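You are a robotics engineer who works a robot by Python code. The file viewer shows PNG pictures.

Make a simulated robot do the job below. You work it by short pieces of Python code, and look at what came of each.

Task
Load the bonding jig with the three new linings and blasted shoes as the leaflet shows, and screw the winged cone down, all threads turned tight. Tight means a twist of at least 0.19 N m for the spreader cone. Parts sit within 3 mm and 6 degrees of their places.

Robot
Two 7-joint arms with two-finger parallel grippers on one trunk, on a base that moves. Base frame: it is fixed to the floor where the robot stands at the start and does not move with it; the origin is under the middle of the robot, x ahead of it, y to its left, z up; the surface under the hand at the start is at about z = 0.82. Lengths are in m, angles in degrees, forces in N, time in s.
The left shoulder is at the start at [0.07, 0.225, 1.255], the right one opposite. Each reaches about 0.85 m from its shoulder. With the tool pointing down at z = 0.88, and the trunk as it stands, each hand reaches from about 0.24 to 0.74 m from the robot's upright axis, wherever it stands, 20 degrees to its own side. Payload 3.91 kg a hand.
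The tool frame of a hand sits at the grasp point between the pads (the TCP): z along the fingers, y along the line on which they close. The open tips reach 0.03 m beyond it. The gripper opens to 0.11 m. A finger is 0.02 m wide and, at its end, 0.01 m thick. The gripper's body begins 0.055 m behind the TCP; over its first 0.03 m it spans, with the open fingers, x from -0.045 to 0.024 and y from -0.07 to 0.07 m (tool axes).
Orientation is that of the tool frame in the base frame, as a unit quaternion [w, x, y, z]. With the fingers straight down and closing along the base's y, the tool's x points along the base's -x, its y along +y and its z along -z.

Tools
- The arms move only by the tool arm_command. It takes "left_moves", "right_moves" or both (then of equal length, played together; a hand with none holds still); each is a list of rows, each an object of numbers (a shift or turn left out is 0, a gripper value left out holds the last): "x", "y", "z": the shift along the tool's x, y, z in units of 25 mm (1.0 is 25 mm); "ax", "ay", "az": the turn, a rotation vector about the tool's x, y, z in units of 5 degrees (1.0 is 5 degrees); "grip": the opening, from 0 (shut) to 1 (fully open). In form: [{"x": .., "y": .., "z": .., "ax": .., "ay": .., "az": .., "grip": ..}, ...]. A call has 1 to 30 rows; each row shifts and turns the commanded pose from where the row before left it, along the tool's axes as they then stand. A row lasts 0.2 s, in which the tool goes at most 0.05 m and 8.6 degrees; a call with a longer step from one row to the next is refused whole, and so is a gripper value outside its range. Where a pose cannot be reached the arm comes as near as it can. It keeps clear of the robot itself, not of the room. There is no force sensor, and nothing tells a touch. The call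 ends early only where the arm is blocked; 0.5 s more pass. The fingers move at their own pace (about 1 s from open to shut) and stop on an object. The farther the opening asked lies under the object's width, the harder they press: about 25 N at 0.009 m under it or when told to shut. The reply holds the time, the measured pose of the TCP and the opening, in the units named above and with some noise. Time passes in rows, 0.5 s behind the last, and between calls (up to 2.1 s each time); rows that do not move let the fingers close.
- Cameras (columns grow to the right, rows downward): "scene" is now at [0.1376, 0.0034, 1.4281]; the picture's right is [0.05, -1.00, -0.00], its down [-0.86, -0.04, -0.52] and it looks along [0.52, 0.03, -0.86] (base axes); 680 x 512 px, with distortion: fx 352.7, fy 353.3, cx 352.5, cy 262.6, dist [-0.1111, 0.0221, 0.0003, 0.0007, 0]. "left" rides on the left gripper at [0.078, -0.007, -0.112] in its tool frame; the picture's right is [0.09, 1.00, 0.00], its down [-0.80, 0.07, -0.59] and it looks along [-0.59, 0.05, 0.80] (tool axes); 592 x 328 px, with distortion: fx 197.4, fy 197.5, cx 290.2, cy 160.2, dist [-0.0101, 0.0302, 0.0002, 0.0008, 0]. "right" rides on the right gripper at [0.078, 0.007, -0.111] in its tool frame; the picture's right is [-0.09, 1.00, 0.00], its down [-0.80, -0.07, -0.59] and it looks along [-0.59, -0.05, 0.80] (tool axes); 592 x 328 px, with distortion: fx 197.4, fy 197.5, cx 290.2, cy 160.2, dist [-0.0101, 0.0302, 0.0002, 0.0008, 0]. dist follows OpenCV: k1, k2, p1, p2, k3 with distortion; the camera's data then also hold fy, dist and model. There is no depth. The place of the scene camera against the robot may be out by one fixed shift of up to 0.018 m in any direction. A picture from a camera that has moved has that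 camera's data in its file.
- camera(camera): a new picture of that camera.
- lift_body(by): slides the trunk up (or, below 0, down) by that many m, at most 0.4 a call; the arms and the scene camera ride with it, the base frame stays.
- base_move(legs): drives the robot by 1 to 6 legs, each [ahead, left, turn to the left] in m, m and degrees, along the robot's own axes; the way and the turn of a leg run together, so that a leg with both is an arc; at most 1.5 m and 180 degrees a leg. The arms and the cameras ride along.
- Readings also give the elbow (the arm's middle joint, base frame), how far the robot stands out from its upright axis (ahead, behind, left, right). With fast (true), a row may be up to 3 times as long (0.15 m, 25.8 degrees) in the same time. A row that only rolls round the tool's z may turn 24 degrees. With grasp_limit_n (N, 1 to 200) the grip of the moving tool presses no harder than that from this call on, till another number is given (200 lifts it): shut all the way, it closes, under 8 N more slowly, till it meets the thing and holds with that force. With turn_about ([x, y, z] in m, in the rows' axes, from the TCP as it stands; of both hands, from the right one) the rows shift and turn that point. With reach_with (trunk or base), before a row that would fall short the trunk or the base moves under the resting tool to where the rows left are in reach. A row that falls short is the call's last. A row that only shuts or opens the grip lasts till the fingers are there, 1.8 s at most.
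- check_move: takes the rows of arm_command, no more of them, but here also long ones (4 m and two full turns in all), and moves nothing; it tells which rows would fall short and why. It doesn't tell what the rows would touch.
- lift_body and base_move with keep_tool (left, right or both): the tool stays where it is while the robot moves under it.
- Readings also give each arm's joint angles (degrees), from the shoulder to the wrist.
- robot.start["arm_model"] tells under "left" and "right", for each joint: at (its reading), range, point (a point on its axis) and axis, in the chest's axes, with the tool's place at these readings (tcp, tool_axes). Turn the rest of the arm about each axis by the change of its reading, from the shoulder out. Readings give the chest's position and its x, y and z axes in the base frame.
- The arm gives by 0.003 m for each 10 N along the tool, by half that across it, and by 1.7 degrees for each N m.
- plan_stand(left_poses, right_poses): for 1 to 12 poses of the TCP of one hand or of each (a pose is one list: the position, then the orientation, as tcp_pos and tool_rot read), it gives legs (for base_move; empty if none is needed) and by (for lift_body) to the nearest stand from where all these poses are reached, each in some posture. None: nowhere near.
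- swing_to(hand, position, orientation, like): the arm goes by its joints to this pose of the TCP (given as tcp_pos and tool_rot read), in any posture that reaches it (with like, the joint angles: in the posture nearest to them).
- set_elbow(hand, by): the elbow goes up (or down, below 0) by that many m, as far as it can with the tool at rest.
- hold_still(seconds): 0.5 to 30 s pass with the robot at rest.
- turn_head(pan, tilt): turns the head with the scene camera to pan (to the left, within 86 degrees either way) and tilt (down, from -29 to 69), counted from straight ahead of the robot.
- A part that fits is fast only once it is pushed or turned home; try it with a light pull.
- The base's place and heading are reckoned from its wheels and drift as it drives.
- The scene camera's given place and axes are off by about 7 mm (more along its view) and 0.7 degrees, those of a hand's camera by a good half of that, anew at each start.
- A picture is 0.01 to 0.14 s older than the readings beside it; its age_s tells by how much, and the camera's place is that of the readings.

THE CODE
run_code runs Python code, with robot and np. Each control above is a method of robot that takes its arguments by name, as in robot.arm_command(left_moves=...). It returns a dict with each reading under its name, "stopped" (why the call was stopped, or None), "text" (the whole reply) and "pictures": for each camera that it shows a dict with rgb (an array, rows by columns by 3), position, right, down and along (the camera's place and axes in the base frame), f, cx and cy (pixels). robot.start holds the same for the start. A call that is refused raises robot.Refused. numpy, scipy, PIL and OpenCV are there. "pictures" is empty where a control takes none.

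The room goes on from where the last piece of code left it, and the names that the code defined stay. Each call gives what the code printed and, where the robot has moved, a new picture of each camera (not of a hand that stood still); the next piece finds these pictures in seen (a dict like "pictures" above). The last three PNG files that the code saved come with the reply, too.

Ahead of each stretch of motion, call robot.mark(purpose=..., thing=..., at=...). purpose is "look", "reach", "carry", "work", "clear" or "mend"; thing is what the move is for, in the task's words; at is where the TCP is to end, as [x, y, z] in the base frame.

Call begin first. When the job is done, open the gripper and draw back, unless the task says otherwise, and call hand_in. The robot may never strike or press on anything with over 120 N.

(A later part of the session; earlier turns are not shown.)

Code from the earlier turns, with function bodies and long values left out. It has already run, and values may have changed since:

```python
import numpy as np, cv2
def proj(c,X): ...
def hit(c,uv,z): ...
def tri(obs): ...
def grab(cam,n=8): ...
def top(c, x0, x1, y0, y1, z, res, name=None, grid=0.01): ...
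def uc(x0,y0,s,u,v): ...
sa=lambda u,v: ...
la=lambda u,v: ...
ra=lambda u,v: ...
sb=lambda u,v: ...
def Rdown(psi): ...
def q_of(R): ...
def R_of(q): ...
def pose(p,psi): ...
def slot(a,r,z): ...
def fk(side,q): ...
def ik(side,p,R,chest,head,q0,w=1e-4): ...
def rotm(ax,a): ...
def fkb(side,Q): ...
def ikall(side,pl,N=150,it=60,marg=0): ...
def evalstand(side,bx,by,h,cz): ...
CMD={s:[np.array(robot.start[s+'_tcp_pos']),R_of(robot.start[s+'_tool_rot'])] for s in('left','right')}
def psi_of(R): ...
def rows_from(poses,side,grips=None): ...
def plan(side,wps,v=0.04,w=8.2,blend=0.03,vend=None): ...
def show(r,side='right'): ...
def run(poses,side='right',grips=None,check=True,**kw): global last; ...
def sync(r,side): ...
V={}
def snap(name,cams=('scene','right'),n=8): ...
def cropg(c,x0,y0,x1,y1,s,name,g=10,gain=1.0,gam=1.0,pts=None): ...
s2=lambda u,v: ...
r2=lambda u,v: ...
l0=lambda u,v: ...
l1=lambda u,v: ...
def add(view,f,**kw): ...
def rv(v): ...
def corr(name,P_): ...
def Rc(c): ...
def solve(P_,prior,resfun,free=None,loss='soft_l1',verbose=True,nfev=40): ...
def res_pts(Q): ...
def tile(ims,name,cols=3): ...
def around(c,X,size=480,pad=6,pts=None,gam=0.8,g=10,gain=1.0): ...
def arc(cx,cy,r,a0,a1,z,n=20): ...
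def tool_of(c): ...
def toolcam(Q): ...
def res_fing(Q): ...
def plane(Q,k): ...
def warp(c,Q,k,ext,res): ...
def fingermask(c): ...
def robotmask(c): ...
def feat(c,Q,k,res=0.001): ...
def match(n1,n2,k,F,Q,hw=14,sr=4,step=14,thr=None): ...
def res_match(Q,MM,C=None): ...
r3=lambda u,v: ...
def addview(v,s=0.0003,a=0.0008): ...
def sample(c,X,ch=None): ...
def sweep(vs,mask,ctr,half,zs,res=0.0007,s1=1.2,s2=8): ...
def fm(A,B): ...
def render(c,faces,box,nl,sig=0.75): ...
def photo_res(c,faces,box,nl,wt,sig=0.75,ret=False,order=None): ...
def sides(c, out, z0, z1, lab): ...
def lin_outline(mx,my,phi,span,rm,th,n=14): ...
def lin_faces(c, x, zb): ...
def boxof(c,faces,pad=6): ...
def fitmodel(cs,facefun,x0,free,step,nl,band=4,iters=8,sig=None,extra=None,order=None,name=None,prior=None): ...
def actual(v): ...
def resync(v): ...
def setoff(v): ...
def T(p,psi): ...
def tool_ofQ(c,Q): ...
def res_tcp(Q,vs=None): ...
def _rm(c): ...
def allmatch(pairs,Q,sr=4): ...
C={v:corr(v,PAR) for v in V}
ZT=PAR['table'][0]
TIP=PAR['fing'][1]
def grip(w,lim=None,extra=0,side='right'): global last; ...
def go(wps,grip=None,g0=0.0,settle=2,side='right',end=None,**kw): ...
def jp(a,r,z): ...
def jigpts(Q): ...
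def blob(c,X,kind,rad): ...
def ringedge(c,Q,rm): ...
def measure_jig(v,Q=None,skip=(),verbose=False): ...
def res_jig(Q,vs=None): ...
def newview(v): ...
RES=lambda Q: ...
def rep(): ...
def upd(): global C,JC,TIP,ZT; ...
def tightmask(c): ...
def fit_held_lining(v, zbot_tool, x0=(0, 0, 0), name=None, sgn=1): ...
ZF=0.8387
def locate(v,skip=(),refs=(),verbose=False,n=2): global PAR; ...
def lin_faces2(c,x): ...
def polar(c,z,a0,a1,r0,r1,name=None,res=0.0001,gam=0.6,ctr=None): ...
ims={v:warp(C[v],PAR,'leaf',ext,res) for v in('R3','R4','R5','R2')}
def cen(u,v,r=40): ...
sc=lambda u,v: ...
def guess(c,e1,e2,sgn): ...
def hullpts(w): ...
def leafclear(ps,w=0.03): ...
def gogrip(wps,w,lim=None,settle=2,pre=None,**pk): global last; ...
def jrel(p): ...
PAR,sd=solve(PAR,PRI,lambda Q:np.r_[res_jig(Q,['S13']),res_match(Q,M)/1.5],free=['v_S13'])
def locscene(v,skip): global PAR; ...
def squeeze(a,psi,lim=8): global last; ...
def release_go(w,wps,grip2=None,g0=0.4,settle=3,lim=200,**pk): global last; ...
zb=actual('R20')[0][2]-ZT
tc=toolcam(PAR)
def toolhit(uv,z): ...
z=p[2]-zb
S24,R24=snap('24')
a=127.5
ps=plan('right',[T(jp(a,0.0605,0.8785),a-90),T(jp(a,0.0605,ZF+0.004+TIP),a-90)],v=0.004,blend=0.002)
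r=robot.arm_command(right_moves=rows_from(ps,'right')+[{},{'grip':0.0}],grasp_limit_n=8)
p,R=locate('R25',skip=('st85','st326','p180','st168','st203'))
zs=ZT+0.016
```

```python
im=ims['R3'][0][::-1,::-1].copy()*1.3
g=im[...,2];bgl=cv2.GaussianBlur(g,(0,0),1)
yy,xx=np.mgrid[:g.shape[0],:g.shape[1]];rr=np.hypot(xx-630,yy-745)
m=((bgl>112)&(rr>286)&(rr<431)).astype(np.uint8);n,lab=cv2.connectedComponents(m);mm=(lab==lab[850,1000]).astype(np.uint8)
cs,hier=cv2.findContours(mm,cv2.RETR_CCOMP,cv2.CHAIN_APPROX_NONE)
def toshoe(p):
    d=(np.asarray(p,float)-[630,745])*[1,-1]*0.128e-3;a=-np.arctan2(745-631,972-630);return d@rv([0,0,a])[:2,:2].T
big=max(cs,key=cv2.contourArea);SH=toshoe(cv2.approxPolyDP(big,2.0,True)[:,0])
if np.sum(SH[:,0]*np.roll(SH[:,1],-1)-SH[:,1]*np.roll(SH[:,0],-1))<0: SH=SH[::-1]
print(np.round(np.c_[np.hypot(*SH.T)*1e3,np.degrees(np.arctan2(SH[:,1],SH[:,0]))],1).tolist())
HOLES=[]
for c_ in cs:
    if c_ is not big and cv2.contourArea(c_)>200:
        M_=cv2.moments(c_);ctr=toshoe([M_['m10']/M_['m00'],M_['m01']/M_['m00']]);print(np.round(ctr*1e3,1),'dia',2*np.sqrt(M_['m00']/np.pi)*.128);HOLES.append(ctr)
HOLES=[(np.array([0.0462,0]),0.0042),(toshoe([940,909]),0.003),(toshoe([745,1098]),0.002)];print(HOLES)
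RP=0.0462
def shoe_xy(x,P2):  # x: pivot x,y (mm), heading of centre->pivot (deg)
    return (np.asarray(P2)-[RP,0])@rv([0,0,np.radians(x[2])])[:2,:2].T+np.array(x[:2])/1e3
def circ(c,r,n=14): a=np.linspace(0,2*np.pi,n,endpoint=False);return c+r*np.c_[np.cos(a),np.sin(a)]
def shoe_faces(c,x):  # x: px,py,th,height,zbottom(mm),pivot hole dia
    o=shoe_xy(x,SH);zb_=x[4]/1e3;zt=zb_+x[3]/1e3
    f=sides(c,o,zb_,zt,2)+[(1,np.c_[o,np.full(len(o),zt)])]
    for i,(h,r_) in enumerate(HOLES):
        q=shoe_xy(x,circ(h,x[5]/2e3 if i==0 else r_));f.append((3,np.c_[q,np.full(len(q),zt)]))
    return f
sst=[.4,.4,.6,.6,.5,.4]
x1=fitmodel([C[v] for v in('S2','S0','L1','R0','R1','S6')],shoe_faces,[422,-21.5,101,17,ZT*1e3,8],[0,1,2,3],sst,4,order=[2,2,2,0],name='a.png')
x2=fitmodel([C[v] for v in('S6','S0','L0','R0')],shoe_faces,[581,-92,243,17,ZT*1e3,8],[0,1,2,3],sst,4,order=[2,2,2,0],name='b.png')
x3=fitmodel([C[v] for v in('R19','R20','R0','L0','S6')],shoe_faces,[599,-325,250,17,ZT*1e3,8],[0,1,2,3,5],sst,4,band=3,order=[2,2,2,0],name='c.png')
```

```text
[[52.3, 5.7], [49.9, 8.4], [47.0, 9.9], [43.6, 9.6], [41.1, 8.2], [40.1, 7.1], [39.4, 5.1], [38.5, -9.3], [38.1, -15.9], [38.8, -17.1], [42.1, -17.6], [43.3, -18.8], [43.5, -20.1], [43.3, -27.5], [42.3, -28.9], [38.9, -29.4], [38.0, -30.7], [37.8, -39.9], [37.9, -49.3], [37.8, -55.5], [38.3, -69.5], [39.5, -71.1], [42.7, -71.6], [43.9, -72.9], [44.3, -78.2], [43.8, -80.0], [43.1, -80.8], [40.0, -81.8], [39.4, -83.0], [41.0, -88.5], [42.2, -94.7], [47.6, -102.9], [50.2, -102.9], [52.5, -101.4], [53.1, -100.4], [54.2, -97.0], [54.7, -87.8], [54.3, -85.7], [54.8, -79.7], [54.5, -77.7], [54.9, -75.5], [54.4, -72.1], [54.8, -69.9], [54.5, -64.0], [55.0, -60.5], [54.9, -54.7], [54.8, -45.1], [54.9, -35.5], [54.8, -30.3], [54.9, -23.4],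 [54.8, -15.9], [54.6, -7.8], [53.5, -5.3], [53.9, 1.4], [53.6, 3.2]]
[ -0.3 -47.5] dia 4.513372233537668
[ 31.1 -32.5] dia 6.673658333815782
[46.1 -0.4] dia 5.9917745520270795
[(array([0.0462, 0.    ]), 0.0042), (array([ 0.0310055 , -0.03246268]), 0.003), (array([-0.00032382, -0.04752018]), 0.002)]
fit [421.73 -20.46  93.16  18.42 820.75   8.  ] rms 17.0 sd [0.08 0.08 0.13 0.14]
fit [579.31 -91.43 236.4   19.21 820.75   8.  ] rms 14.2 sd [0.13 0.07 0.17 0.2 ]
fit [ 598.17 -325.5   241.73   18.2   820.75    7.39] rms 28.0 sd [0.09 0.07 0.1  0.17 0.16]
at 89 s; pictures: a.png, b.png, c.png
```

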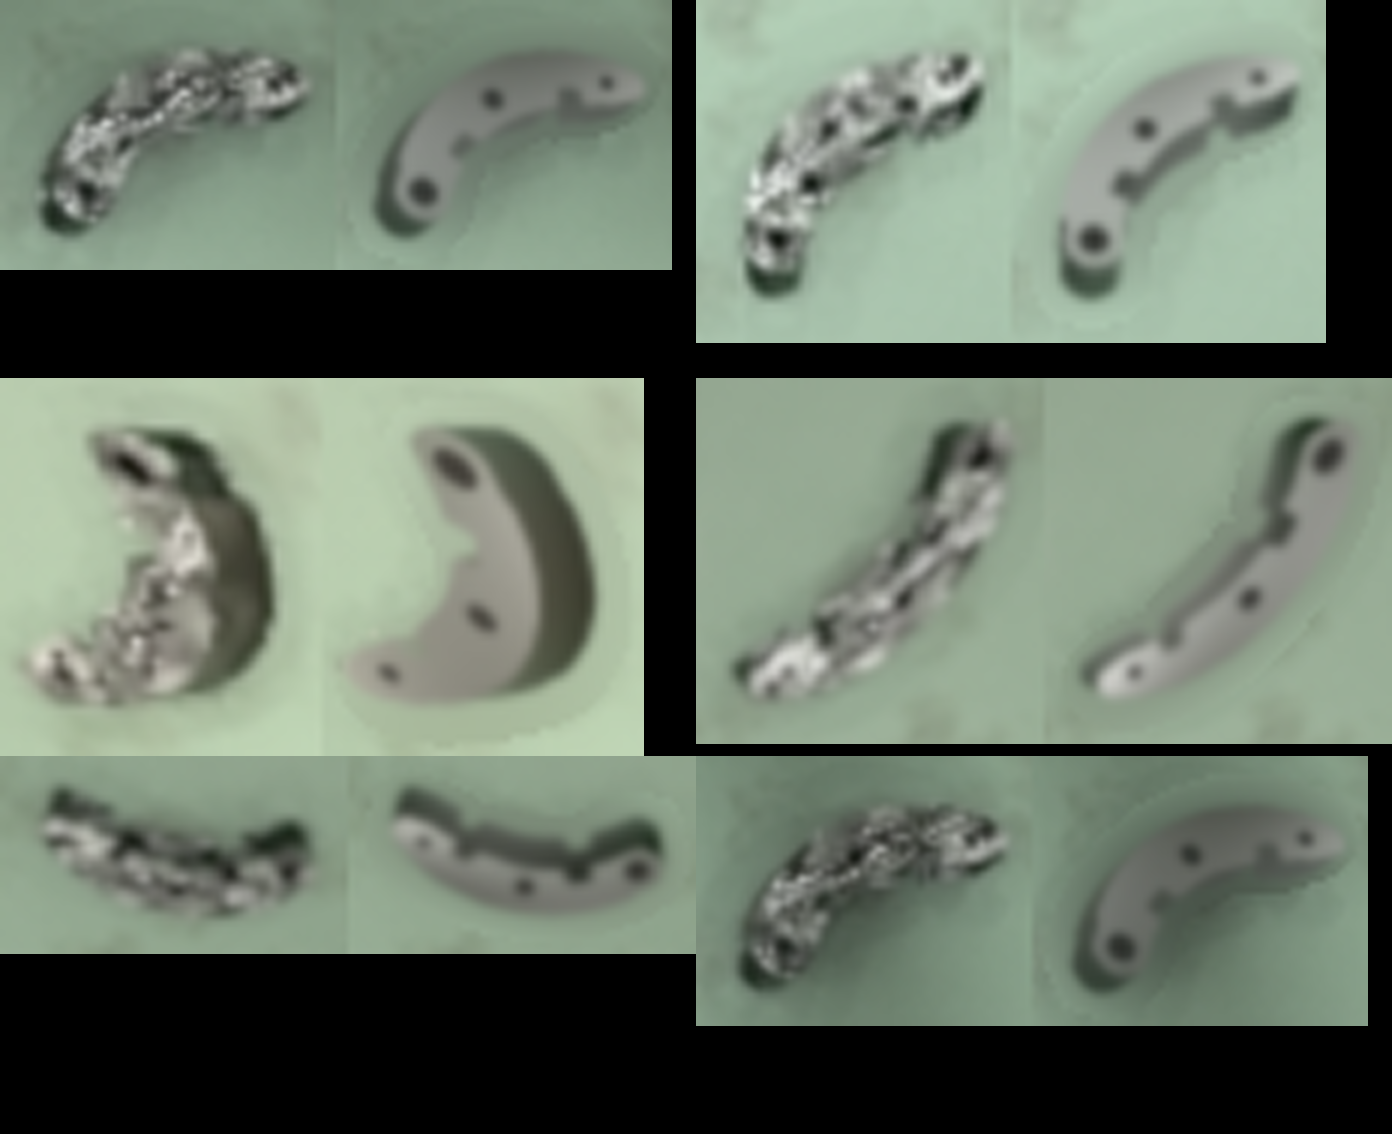

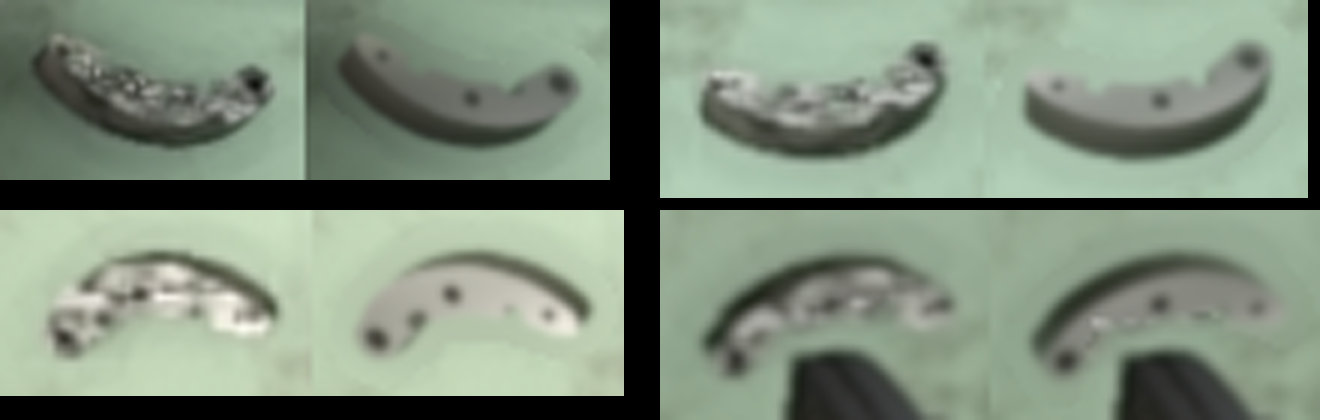

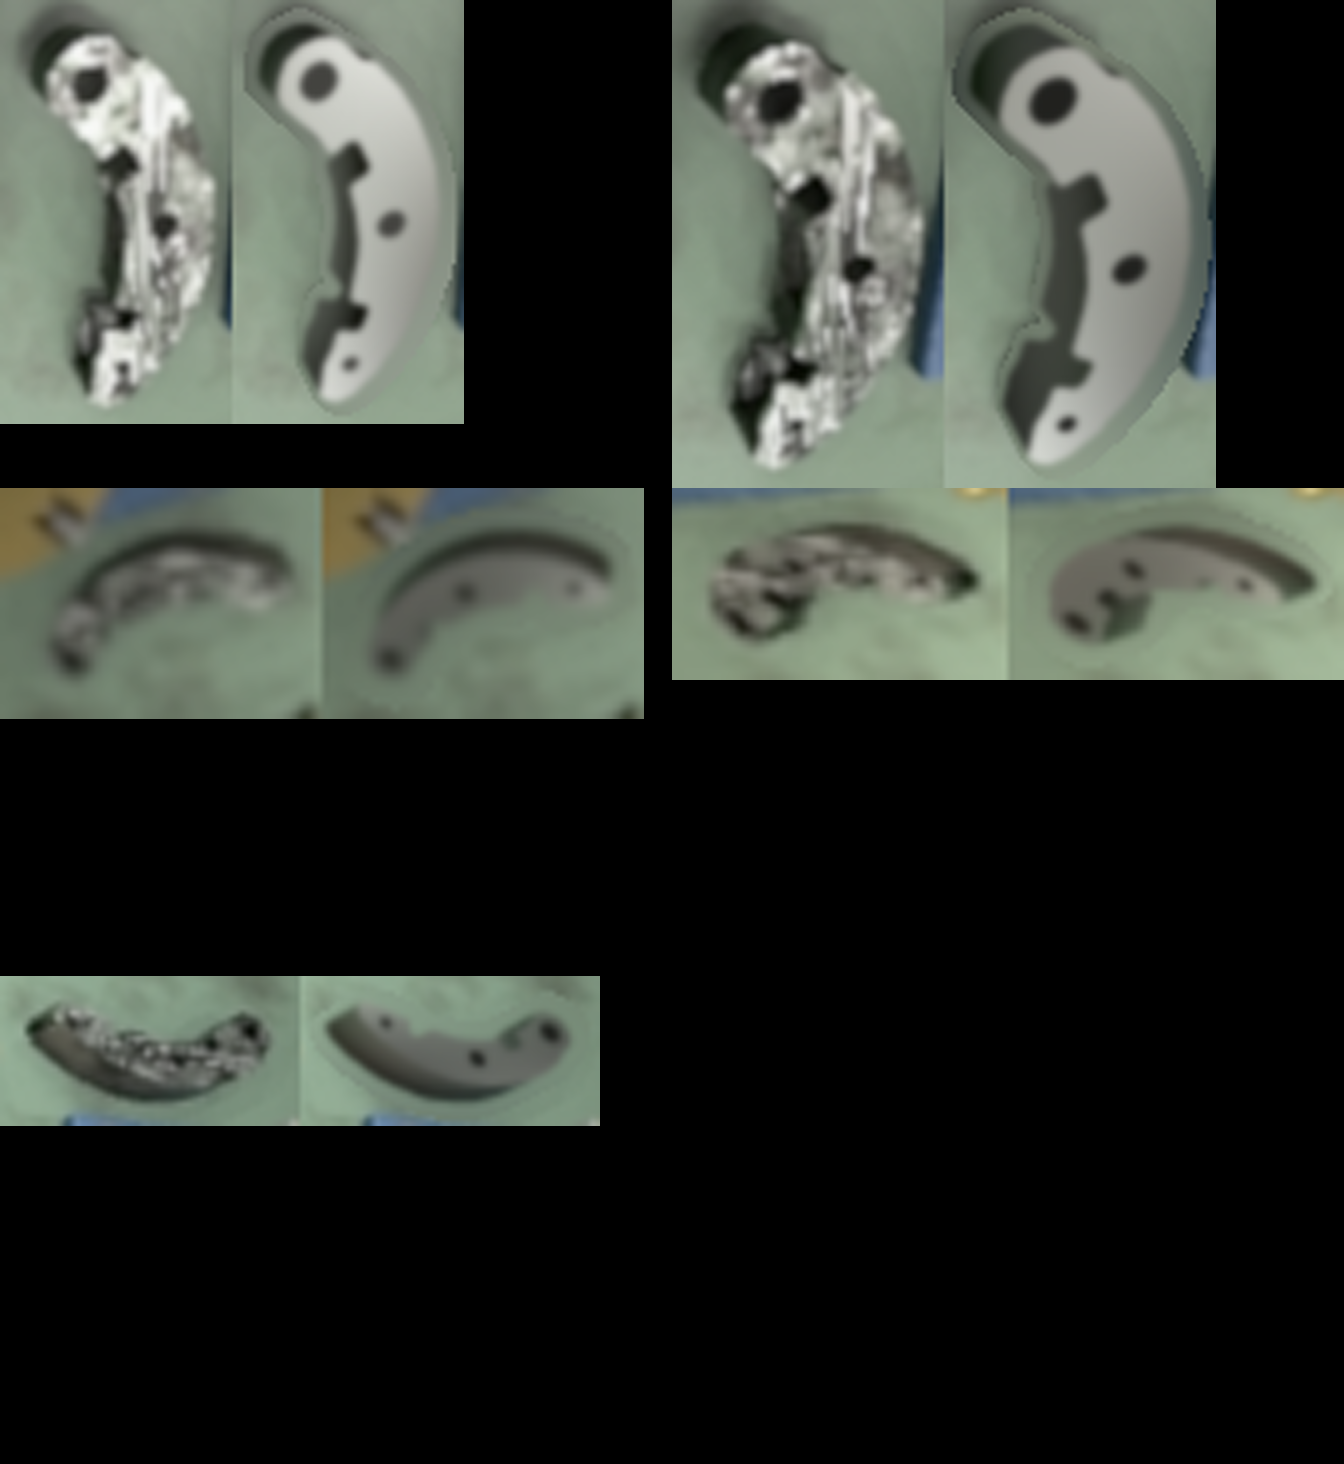

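```python
r0=lambda u,v: uc(180,0,5,u,v); r19=lambda u,v: uc(200,0,3,u,v)
vb=tri([(C['S0'],sc(980,500)),(C['R0'],r0(244,527)),(C['L0'],uc(0,0,6,15,218))]);print('bolt top',vb)
vt=tri([(C['S0'],sc(870,443)),(C['R0'],r0(349,589)),(C['L0'],uc(0,0,6,312,378)),(C['R19'],r19(797,328))]);print('clip',vt)
vx,vy=vb[0][:2];zd=vt[0][2]-0.003
pts=[arc(vx,vy,0.048,0,360,zd,40),arc(vx,vy,0.05,0,360,zd-0.035,40),np.array([vb[0]]),arc(vx,vy,0.013,0,360,vb[0][2]-0.006,16)]
tile([around(C[v],np.r_[pts[0],pts[1]],size=620,pts=pts,gam=0.7,g=20) for v in('S0','R0','R19','R20','R1','L0')],'a.png',3)
tile([cropg(V['R3'],225,115,360,200,8,None,10,gam=0.5,pts=[proj(tc,np.array([[0.0095,s*(0.01525+y),z] for s in(-1,1) for y,z in((0,.03),(.01,.03),(.01,.008),(.018,.008),(.018,-.02),(.018,-.05))]))])],'b.png',1)
```

```text
bolt top (array([ 0.50076298, -0.33553991,  0.89313246]), [array([-0.  ,  0.12]), array([ 0.08, -0.03]), array([-0.13,  0.16])])
clip (array([ 0.53271591, -0.30570798,  0.88225257]), [array([0.31, 0.27]), array([0.22, 0.15]), array([0.77, 0.45]), array([ 1.3 , -0.21])])
at 89 s; pictures: a.png, b.png
```

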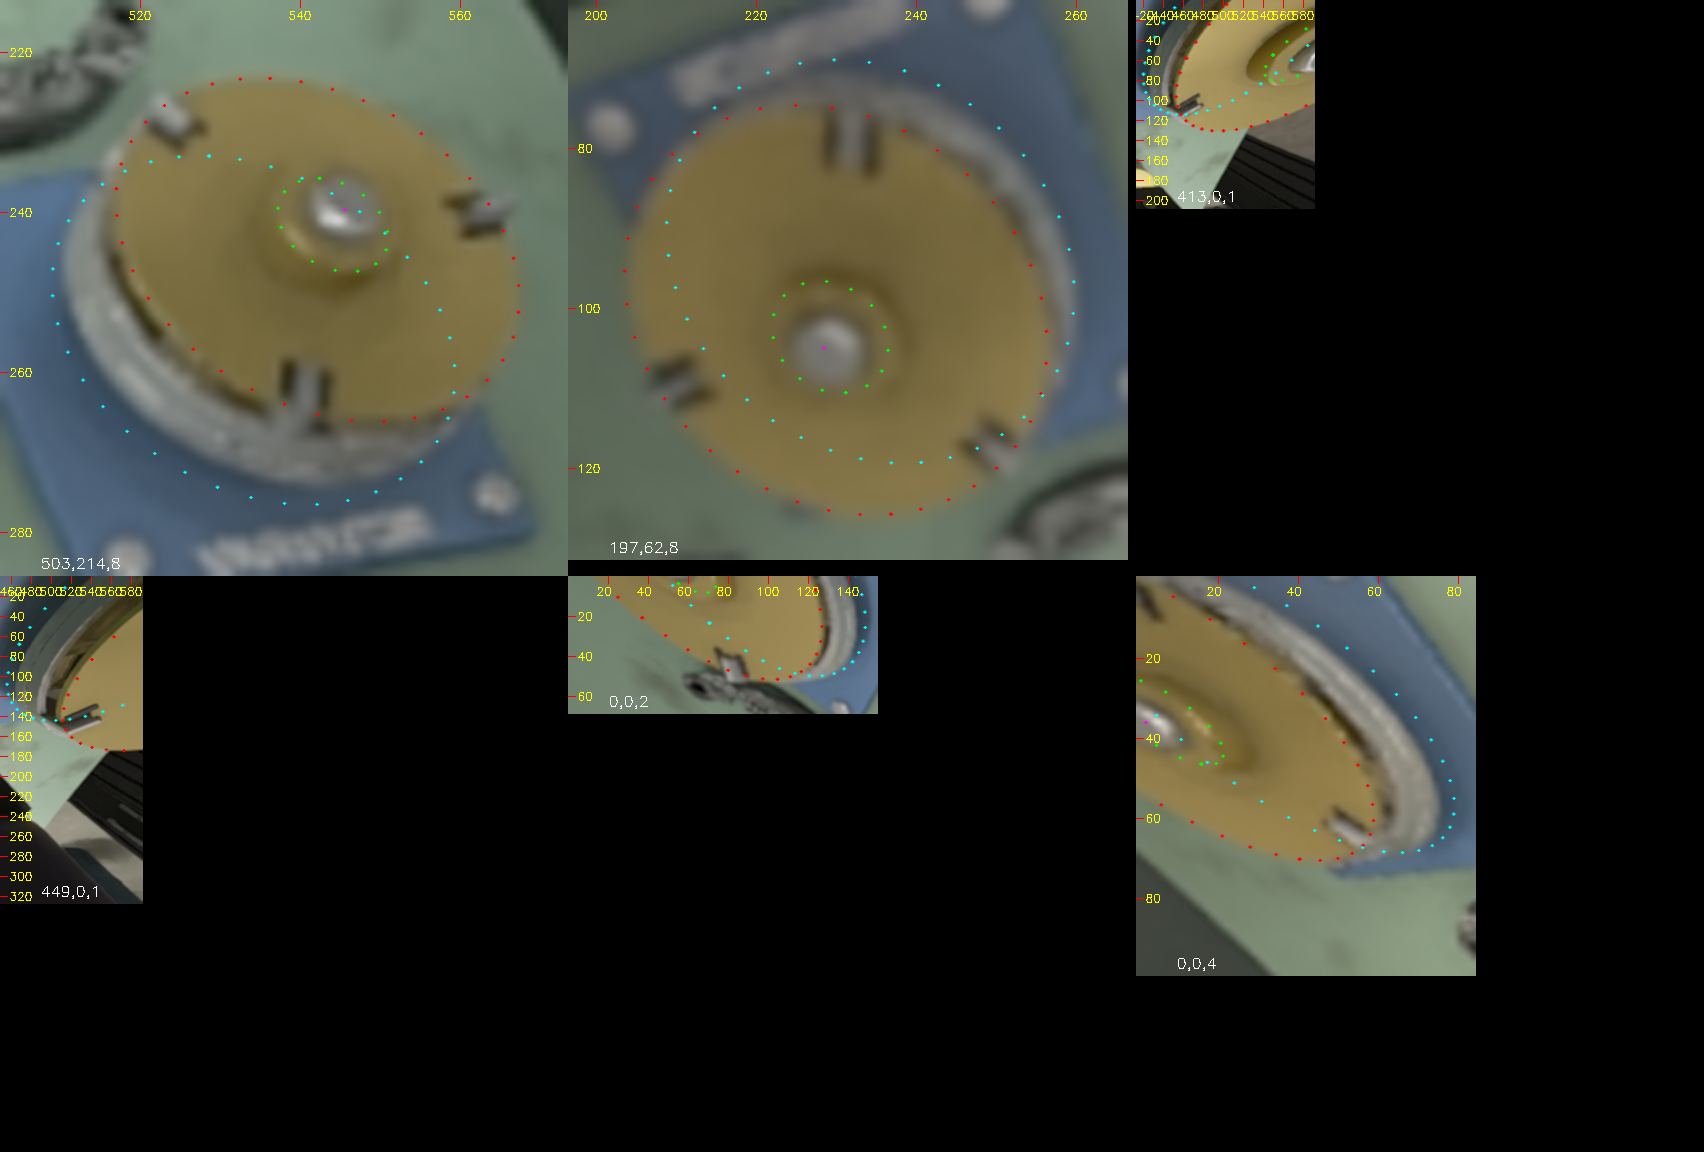

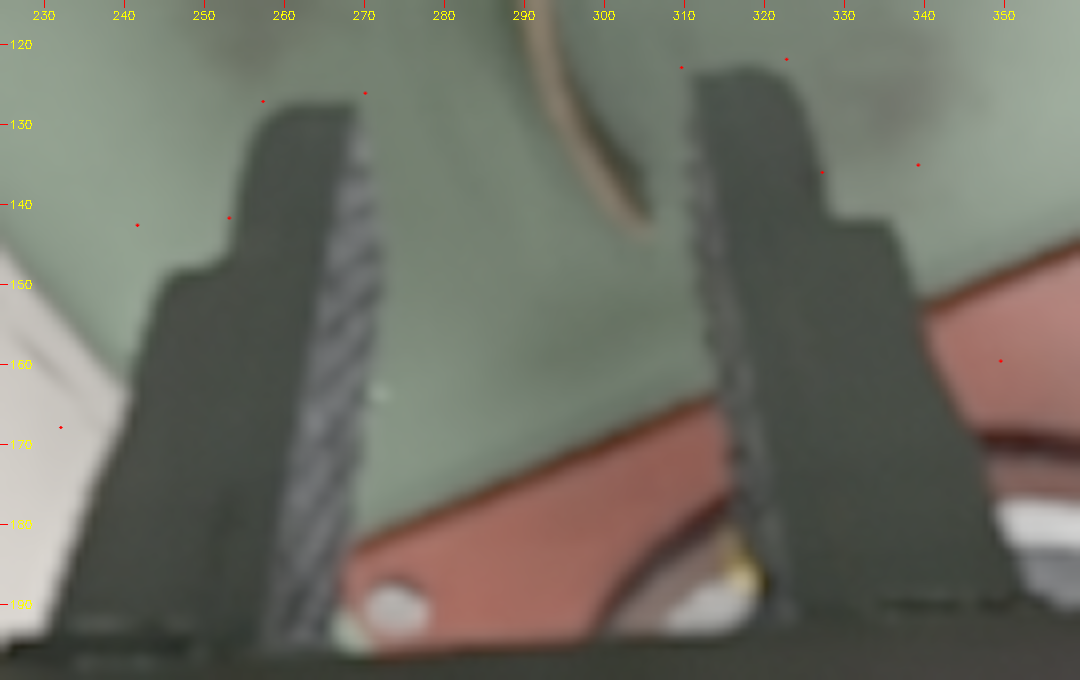

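```python
RG=0.04575
def shoe_grasp(x,ang=-50):
    q=shoe_xy(x,[[RG*np.cos(np.radians(ang)),RG*np.sin(np.radians(ang))]])[0];return q,x[2]+ang+90
q1,ps1=shoe_grasp(x1);print(q1,ps1)
OFF=[np.array([0.0005,-0.0015,0.0007]),0.0]
p,R=CMD['right'];a0=psi_of(R)
wps=[(p+[0,0,0.065],a0),T([*q1,0.94],ps1),T([*q1,0.897],ps1)]
robot.mark(purpose='reach',thing='first shoe',at=[*q1,0.864])
r=release_go(0.021,wps,grip2=0.034,blend=0.035,v=0.042)
S26,R26=snap('26');locate('R26',skip=None,refs=('R0','R1','R3','S2','R2'))
x1b=fitmodel([C['R26']],shoe_faces,np.r_[x1[:3],18,ZT*1e3,7.6],[0,1,2,5],sst,4,band=3,order=[2,2,2,0],name='a.png',extra=tightmask)
cropg(R26,220,30,380,200,7,'b.png',gam=0.7)
cropg(S26,290,270,400,370,10,'c.png',gam=0.8)
```

```text
[ 0.45765048 -0.03529553] 133.15505960873705
leaf 0.066 rows 19
t 95.2 stopped None p [457.6 -36.1 896.8] psi 133.2 zaxis [0.0045 0.0002] w 34.4 err [ 0.4 -2.3  0.5] q [103.1, 62.4, -125.8, 131.9, -67.5, -11.5, -138.3] chest [0.0789, 0.0808, 1.248]
R26 shift [-0.1  1.2 -1.1  0.7  0.1  0.3] sd [0.27 0.14 0.26 0.98 1.02 0.97] pts None edge 0 [('R0', 'leaf', 24), ('R3', 'leaf', 27), ('S2', 'leaf', 9), ('R2', 'leaf', 26)]
actual [456.8 -35.1 896.9] psi 133.22 tilt [ 0.21 -0.08] vs cmd [-0.3 -1.3  0.6] dpsi 0.07
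fit [421.63 -20.69  92.83  18.   820.75   7.81] rms 16.4 sd [0.11 0.09 0.37 0.24]
at 95 s; pictures: scene, right, a.png, b.png, c.png
```

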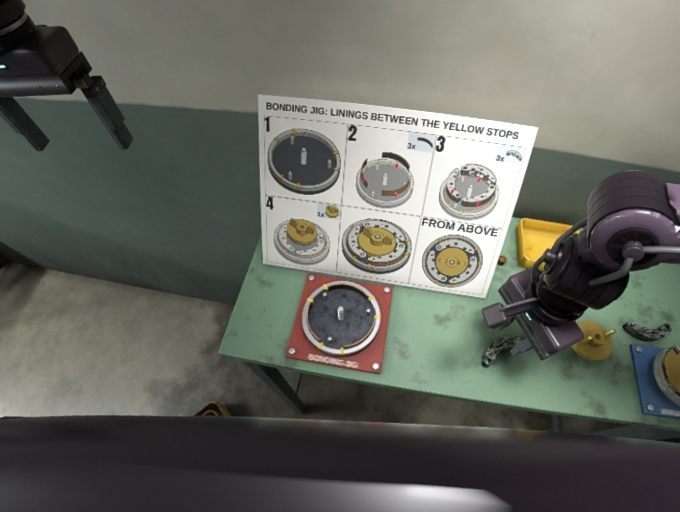

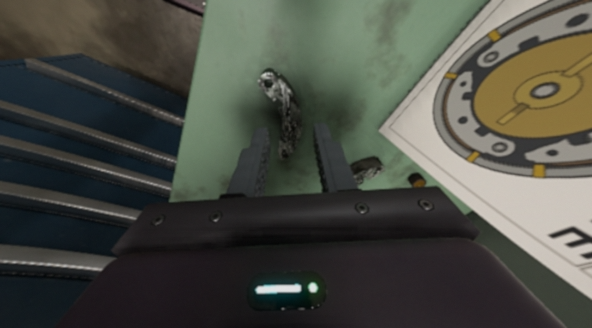

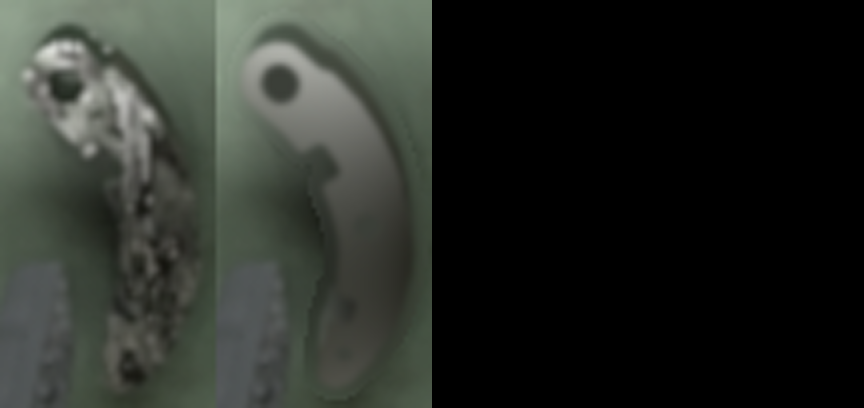

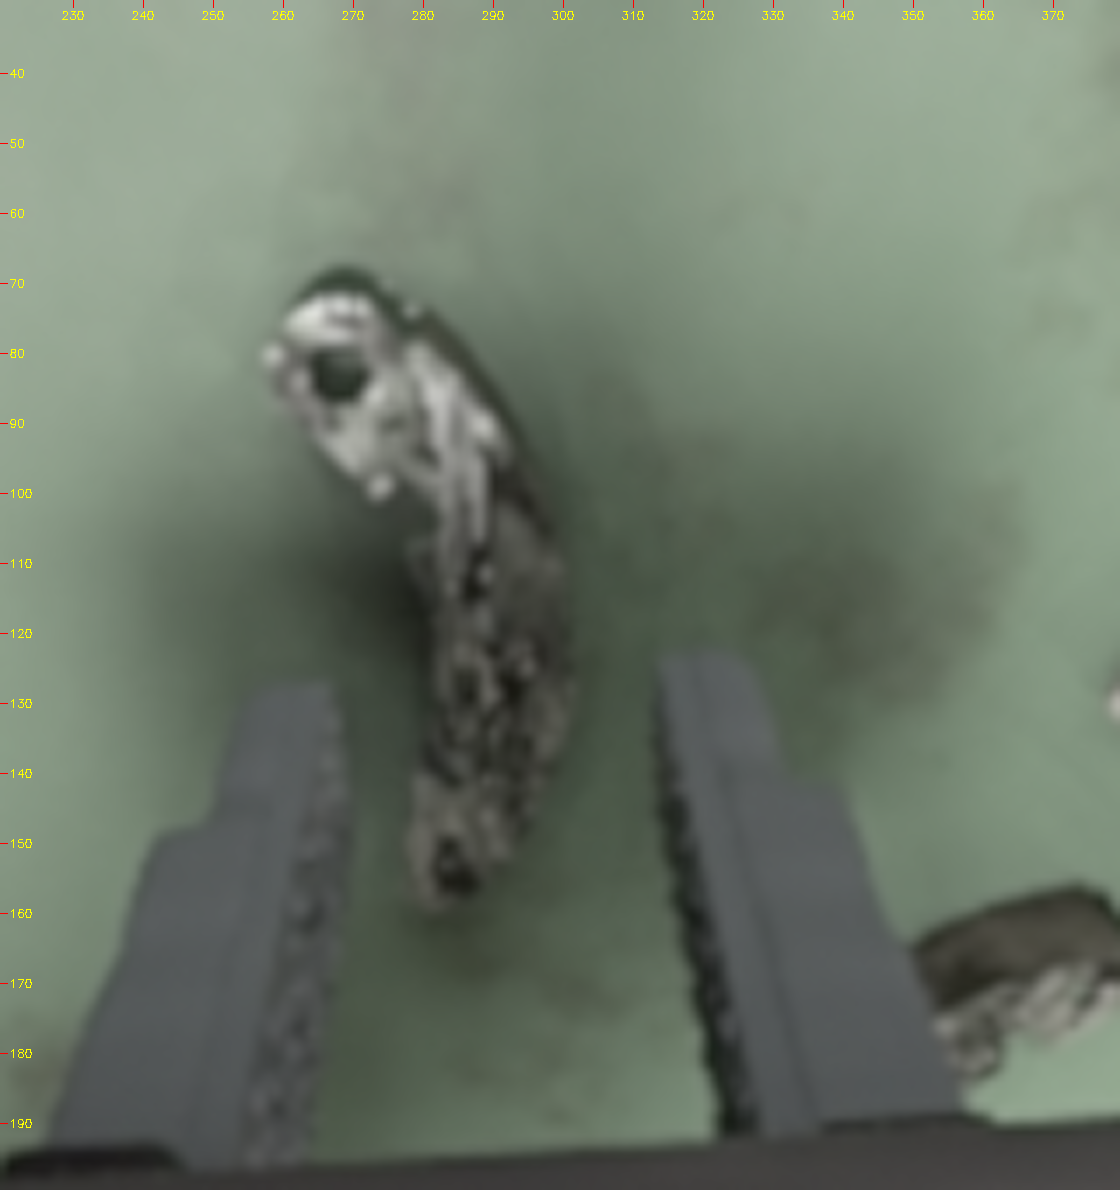

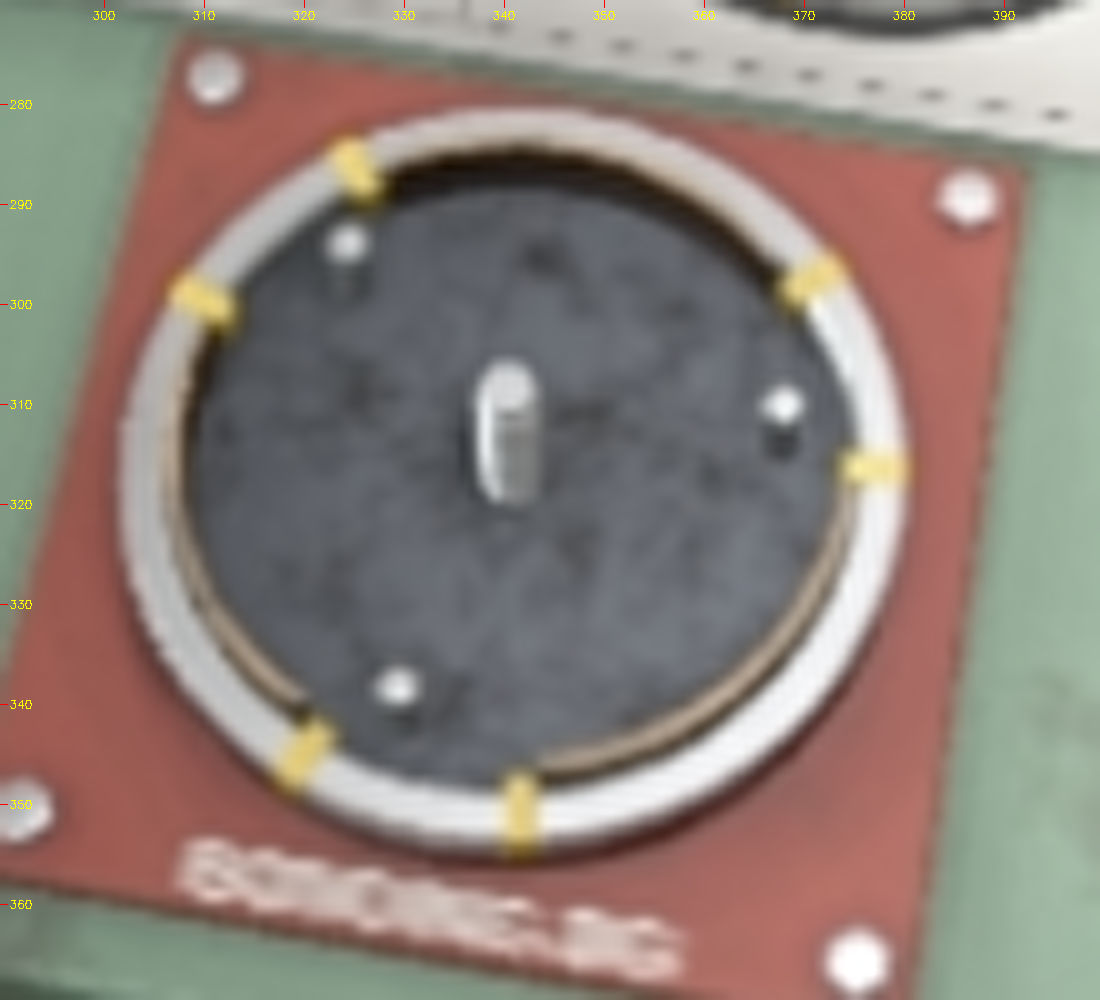

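```python
q1,ps1=shoe_grasp(x1b)
OFF=[np.array([-0.0003,-0.0014,0.0007]),0.05]
r=gogrip([T([*q1,0.8634],ps1)],0,200,pre=0.028,v=0.016,settle=3)
S27,R27=snap('27');p,R=locate('R27',skip=None,refs=('R26','R0','R3','R4'))
zb=p[2]-ZT;print(zb)
FLIP=np.diag([1,-1,-1.])
def heldcam(v):
    c=dict(V[v]);tc=toolcam(PAR);c['position']=FLIP@tc['position'];c['R_']=FLIP@tc['R_'];return c
def fit_held_shoe(v,zb,x0=None,name=None,free=(0,1,2),vmax=200):
    # frame: x = tool x, y = -tool y, z up; pivot heading -40 deg
    x0=[35.4,16.05,-40,18,-zb*1e3,7.6] if x0 is None else x0
    def ex(c): m=tightmask(V[v]);m[vmax:]=0;return m
    return fitmodel([heldcam(v)],shoe_faces,x0,list(free),sst,4,band=3,order=[2,2,2,0],name=name,extra=ex)
h1=fit_held_shoe('R27',zb,name='a.png')
cropg(R27,230,60,350,200,8,'b.png',gam=0.7)
```

```text
t 97.3 stopped None p [459.4 -36.7 862.9] psi 132.6 zaxis [-0.0008 -0.0018] w 17.9 err [ 1.6 -2.4  0.2] q [94.1, 60.7, -124.6, 126.7, -63.2, -16.3, -141.7] chest [0.0793, 0.0809, 1.2546]
R27 shift [-0.9  1.3 -0.9  0.2  0.5  0.2] sd [0.31 0.14 0.27 0.99 1.05 1.07] pts None edge 0 [('R26', 'leaf', 14), ('R0', 'leaf', 8), ('R3', 'leaf', 12), ('R4', 'leaf', 13)]
actual [458.5 -35.1 863.3] psi 132.78 tilt [ 0.02 -0.16] vs cmd [ 0.7 -0.8  0.6] dpsi 0.00
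0.04254444948573688
fit [ 35.89  15.53 -41.35  18.   -42.54   7.6 ] rms 17.3 sd [0.07 0.09 0.45]
at 97 s; pictures: scene, right, a.png, b.png
```

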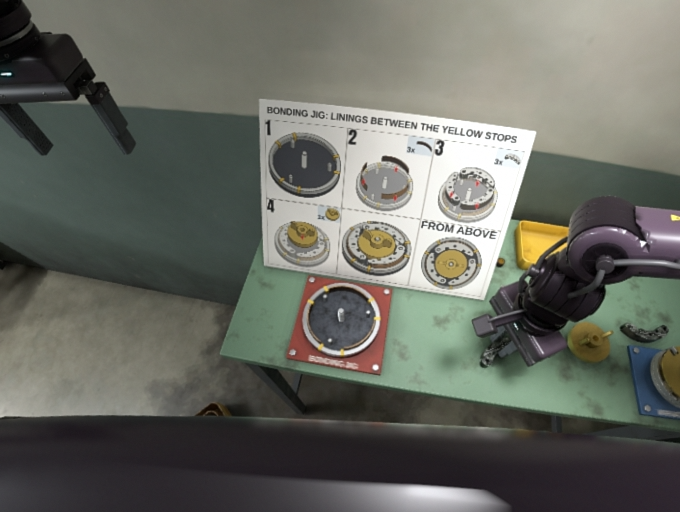

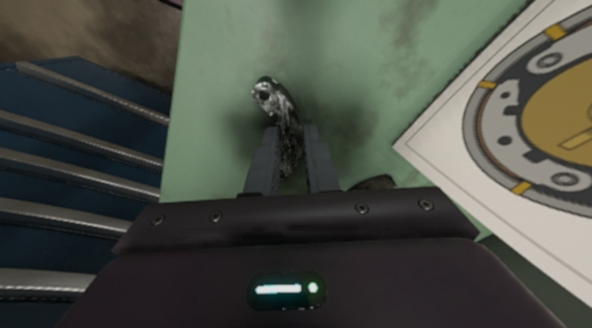

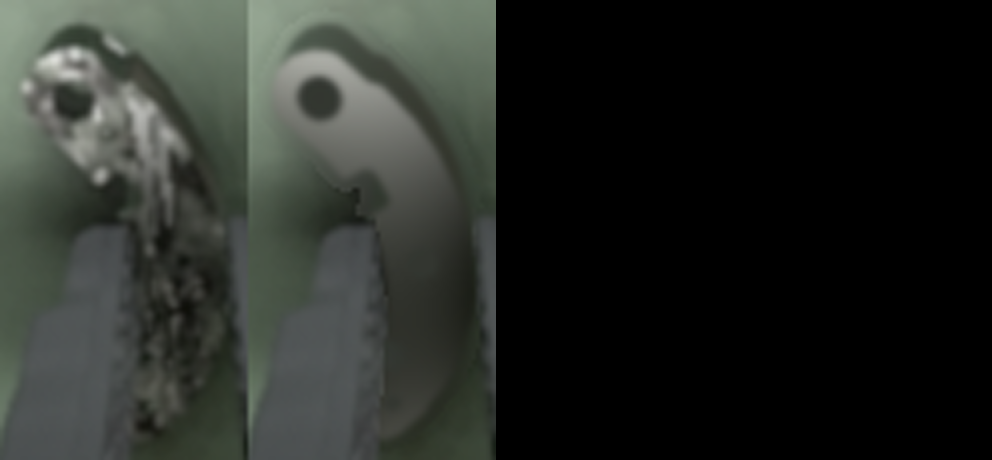

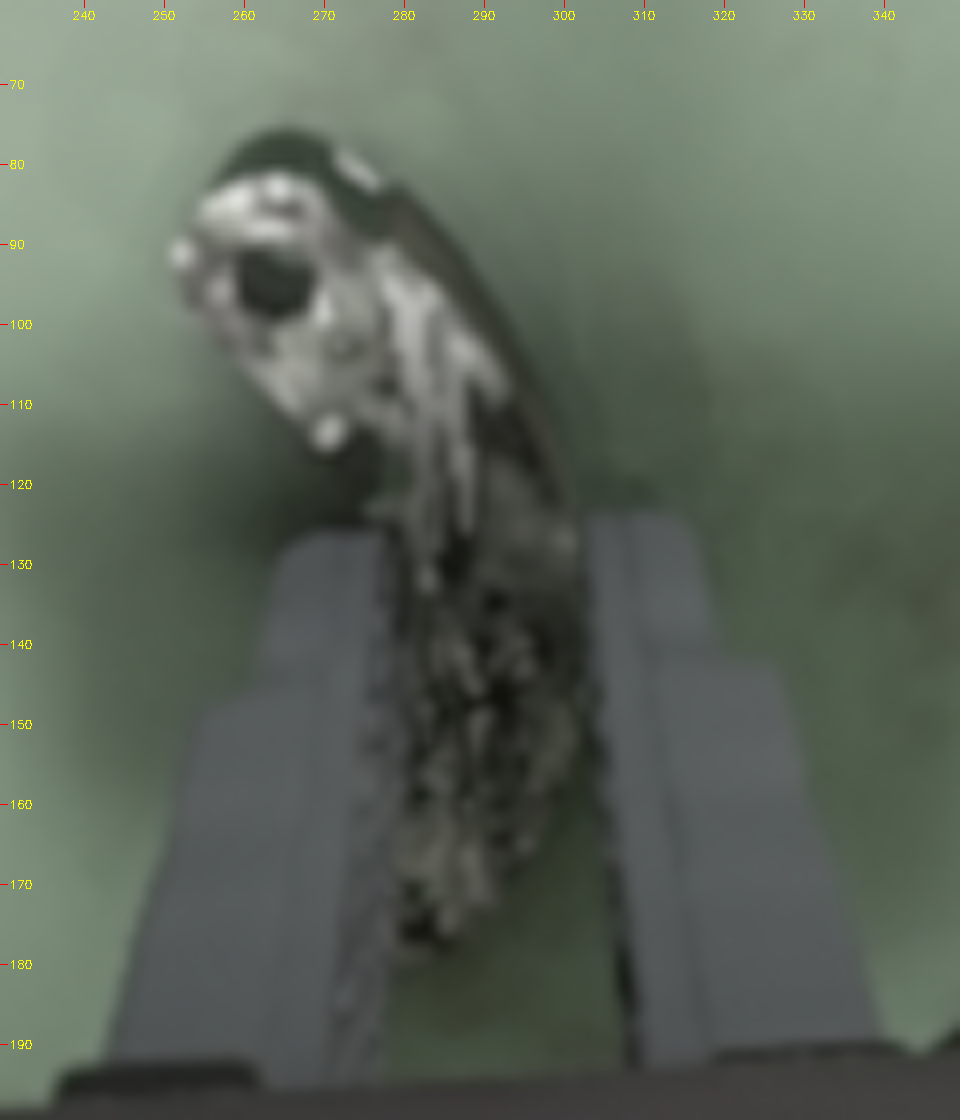

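```python
PINA=np.degrees(PAR['jig'][7]);ZP=PAR['jig'][8]
def shoe_target(h,pin_ang,delta,zbot,zb,inward=0.0):
    psi=pin_ang-delta-h[2];pin=jp(pin_ang,RP-inward,0)
    p=pin-rv([0,0,np.radians(psi)])@np.array([h[0]/1e3,h[1]/1e3,0]);p[2]=zbot+zb
    return p,psi
def hole_now(v,h,zb,pin_ang):
    p,R=actual(v);X=p+R@FLIP@np.array([h[0]/1e3,h[1]/1e3,-zb]);d=X-jp(pin_ang,RP,ZP)
    a=np.radians(pin_ang);th=psi_of(R)+h[2]
    print('hole bottom vs pin top: dx %.2f dy %.2f dz %.2f | radial %.2f tang %.2f | swing-in %.1f'%(*(d*1e3),(d[0]*np.cos(a)+d[1]*np.sin(a))*1e3,(-d[0]*np.sin(a)+d[1]*np.cos(a))*1e3,(pin_ang-th+180)%360-180));return d
h1[2]=-40.6
tg,psi=shoe_target(h1,PINA,4,ZP+0.007,zb);print(tg,psi)
OFF=[np.array([0.0004,-0.0018,0.0006]),0.05]
p,R=CMD['right'];a0=psi_of(R)
wps=[(p+[0,0,0.075],a0),T(tg+[0,0,0.033],psi),T(tg,psi)]
print(leafclear(plan('right',wps,blend=0.03),0.018))
robot.mark(purpose='carry',thing='first shoe',at=[tg[0],tg[1],0.8855])
r=go(wps,blend=0.03,v=0.032,settle=4)
S28,R28=snap('28');p,R=locate('R28',verbose=True,skip=('p60','st52','st326','p300'))
h1b=fit_held_shoe('R28',zb,h1,name='a.png')
hole_now('R28',h1b,zb,PINA)
cropg(R28,130,20,380,200,5,'b.png',gam=0.6,pts=proj(C['R28'],jp(PINA,RP,ZP)))
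```

```text
[0.44323128 0.23869883 0.90477316] 96.64554672998086
0.03981589076014189
t 101.2 stopped None p [442.7 238.4 903.1] psi 96.5 zaxis [-0.0028 -0.0002] w 17.7 err [-0.1 -2.1 -1.1] q [95.0, 6.4, -112.0, 97.1, -68.0, 2.2, -76.8] chest [0.0789, 0.083, 1.2574]
st85 (array([244.4,  51.9]), np.float64(47.9), array([-0.24, -0.08]))
st168 (array([175.3, 114.5]), np.float64(44.7), array([-0.1 , -0.65]))
st203 (array([191.2, 148.5]), np.float64(41.8), array([-0.08, -0.17]))
p180 (array([191.1, 128.8]), np.float64(24.7), array([-0.23,  0.32]))
stud None
bfl None
bnl (array([138.5,  54.4]), np.float64(72.4), array([ 0.16, -0.44]))
bnr (array([210.7, 180.5]), np.float64(76.1), array([0.31, 0.54]))
R28 shift [-0.3  1.   0.3  1.1  0.2 -1. ] sd [0.15 0.13 0.3  1.07 1.01 0.99] pts ['st85', 'st168', 'st203', 'p180', 'bnl', 'bnr'] edge 36 []
actual [442.6 239.3 904.3] psi 96.57 tilt [-0.16 -0.14] vs cmd [-0.2 -1.2  0.2] dpsi -0.03
fit [ 35.62  14.57 -43.64  18.   -42.54   7.6 ] rms 14.7 sd [0.21 0.3  0.49]
hole bottom vs pin top: dx 0.27 dy 0.35 dz 6.53 | radial 0.44 tang -0.06 | swing-in 7.1
at 101 s; pictures: scene, right, a.png, b.png
```

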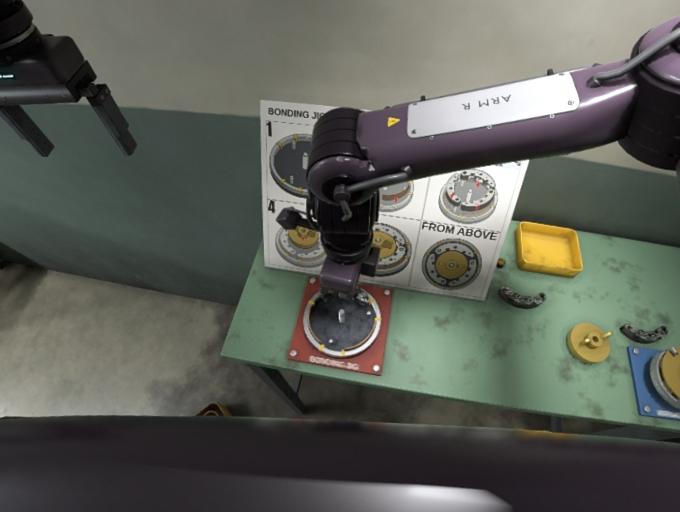

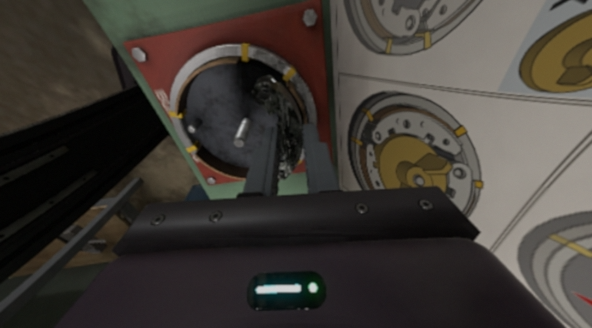

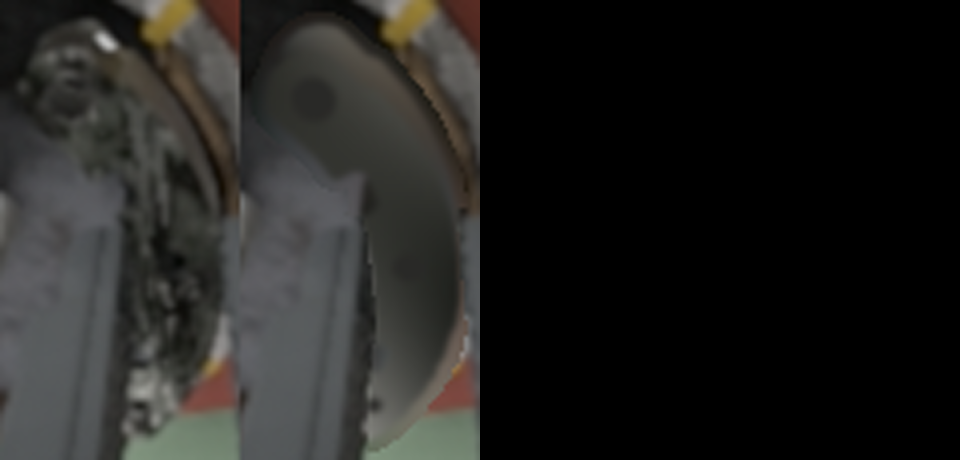

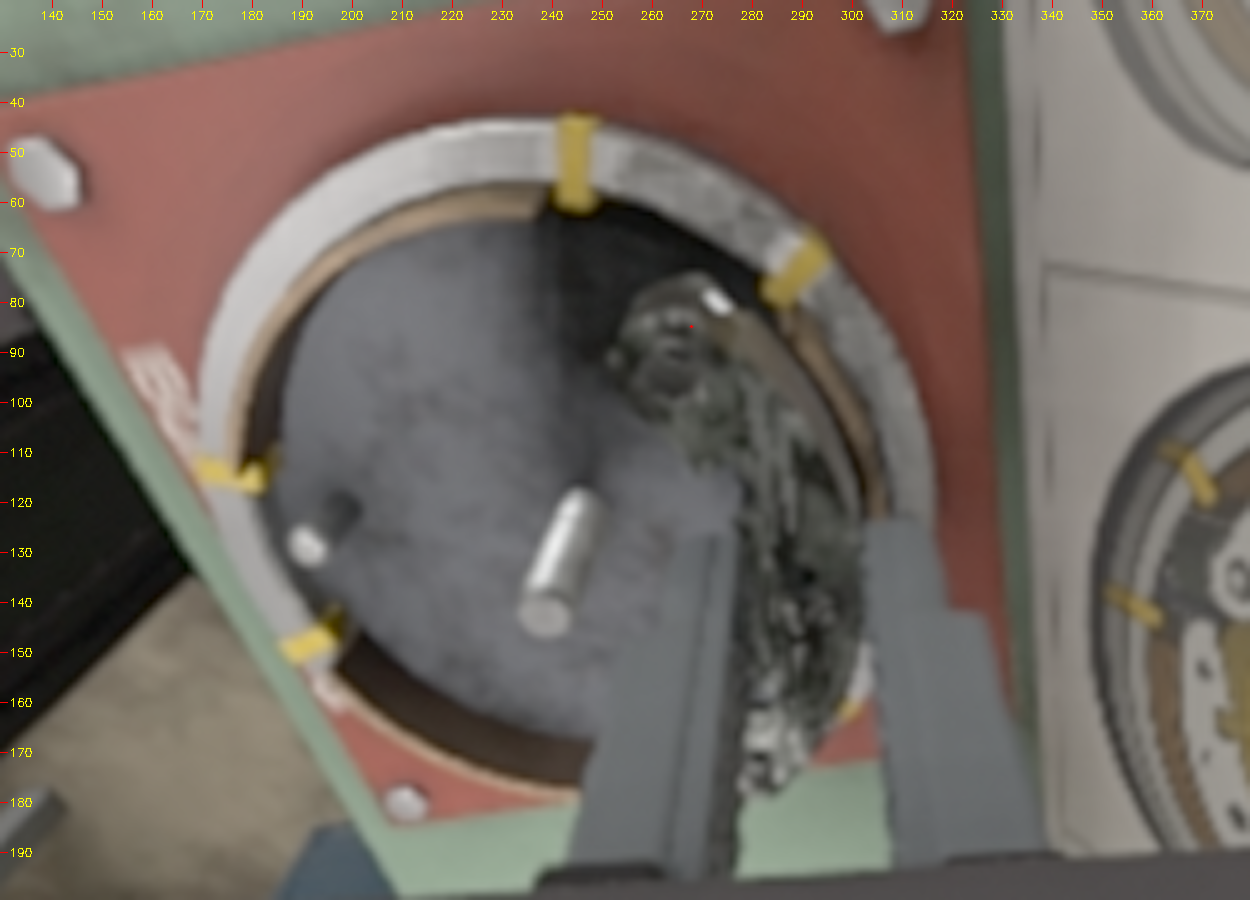

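```python
def shoe_over(h):
    o=shoe_xy(h,SH);q=shoe_xy(h,circ(np.array([RP,0]),0.0038,16));zt=h[4]/1e3+h[3]/1e3
    b=shoe_xy(h,circ(np.array([RP,0]),0.0077,24))
    return [np.c_[o,np.full(len(o),zt)],np.c_[q,np.full(len(q),zt)],np.c_[b,np.full(len(b),h[4]/1e3)]]
hc=heldcam('R27')
tile([cropg(V[v],245,70,305,130,11,None,5,gam=0.5,gain=g_,pts=[proj(hc,p) for p in shoe_over(h1)] if o_ else None) for o_ in(0,1) for v,g_ in(('R27',1),('R28',1.6))],'a.png',2)
def blob_stud(v):
    return None
locate('R28',skip=('p60','st52','st326','p300'),refs=('R6','R7','S2','L0'))
hole_now('R28',h1,zb,PINA)
```

```text
R28 shift [-0.1  1.   0.5  1.6  0.1 -1.3] sd [0.09 0.07 0.1  0.93 0.9  0.7 ] pts ['st85', 'st168', 'st203', 'p180', 'bnl', 'bnr'] edge 36 [('R6', 'leaf', 24), ('R7', 'leaf', 16), ('S2', 'leaf', 33), ('L0', 'leaf', 28)]
actual [442.8 239.3 904.6] psi 96.55 tilt [-0.15 -0.12] vs cmd [-0.  -1.2  0.4] dpsi -0.04
hole bottom vs pin top: dx -0.49 dy 0.51 dz 6.82 | radial 0.20 tang 0.68 | swing-in 4.1
at 101 s; pictures: a.png
```

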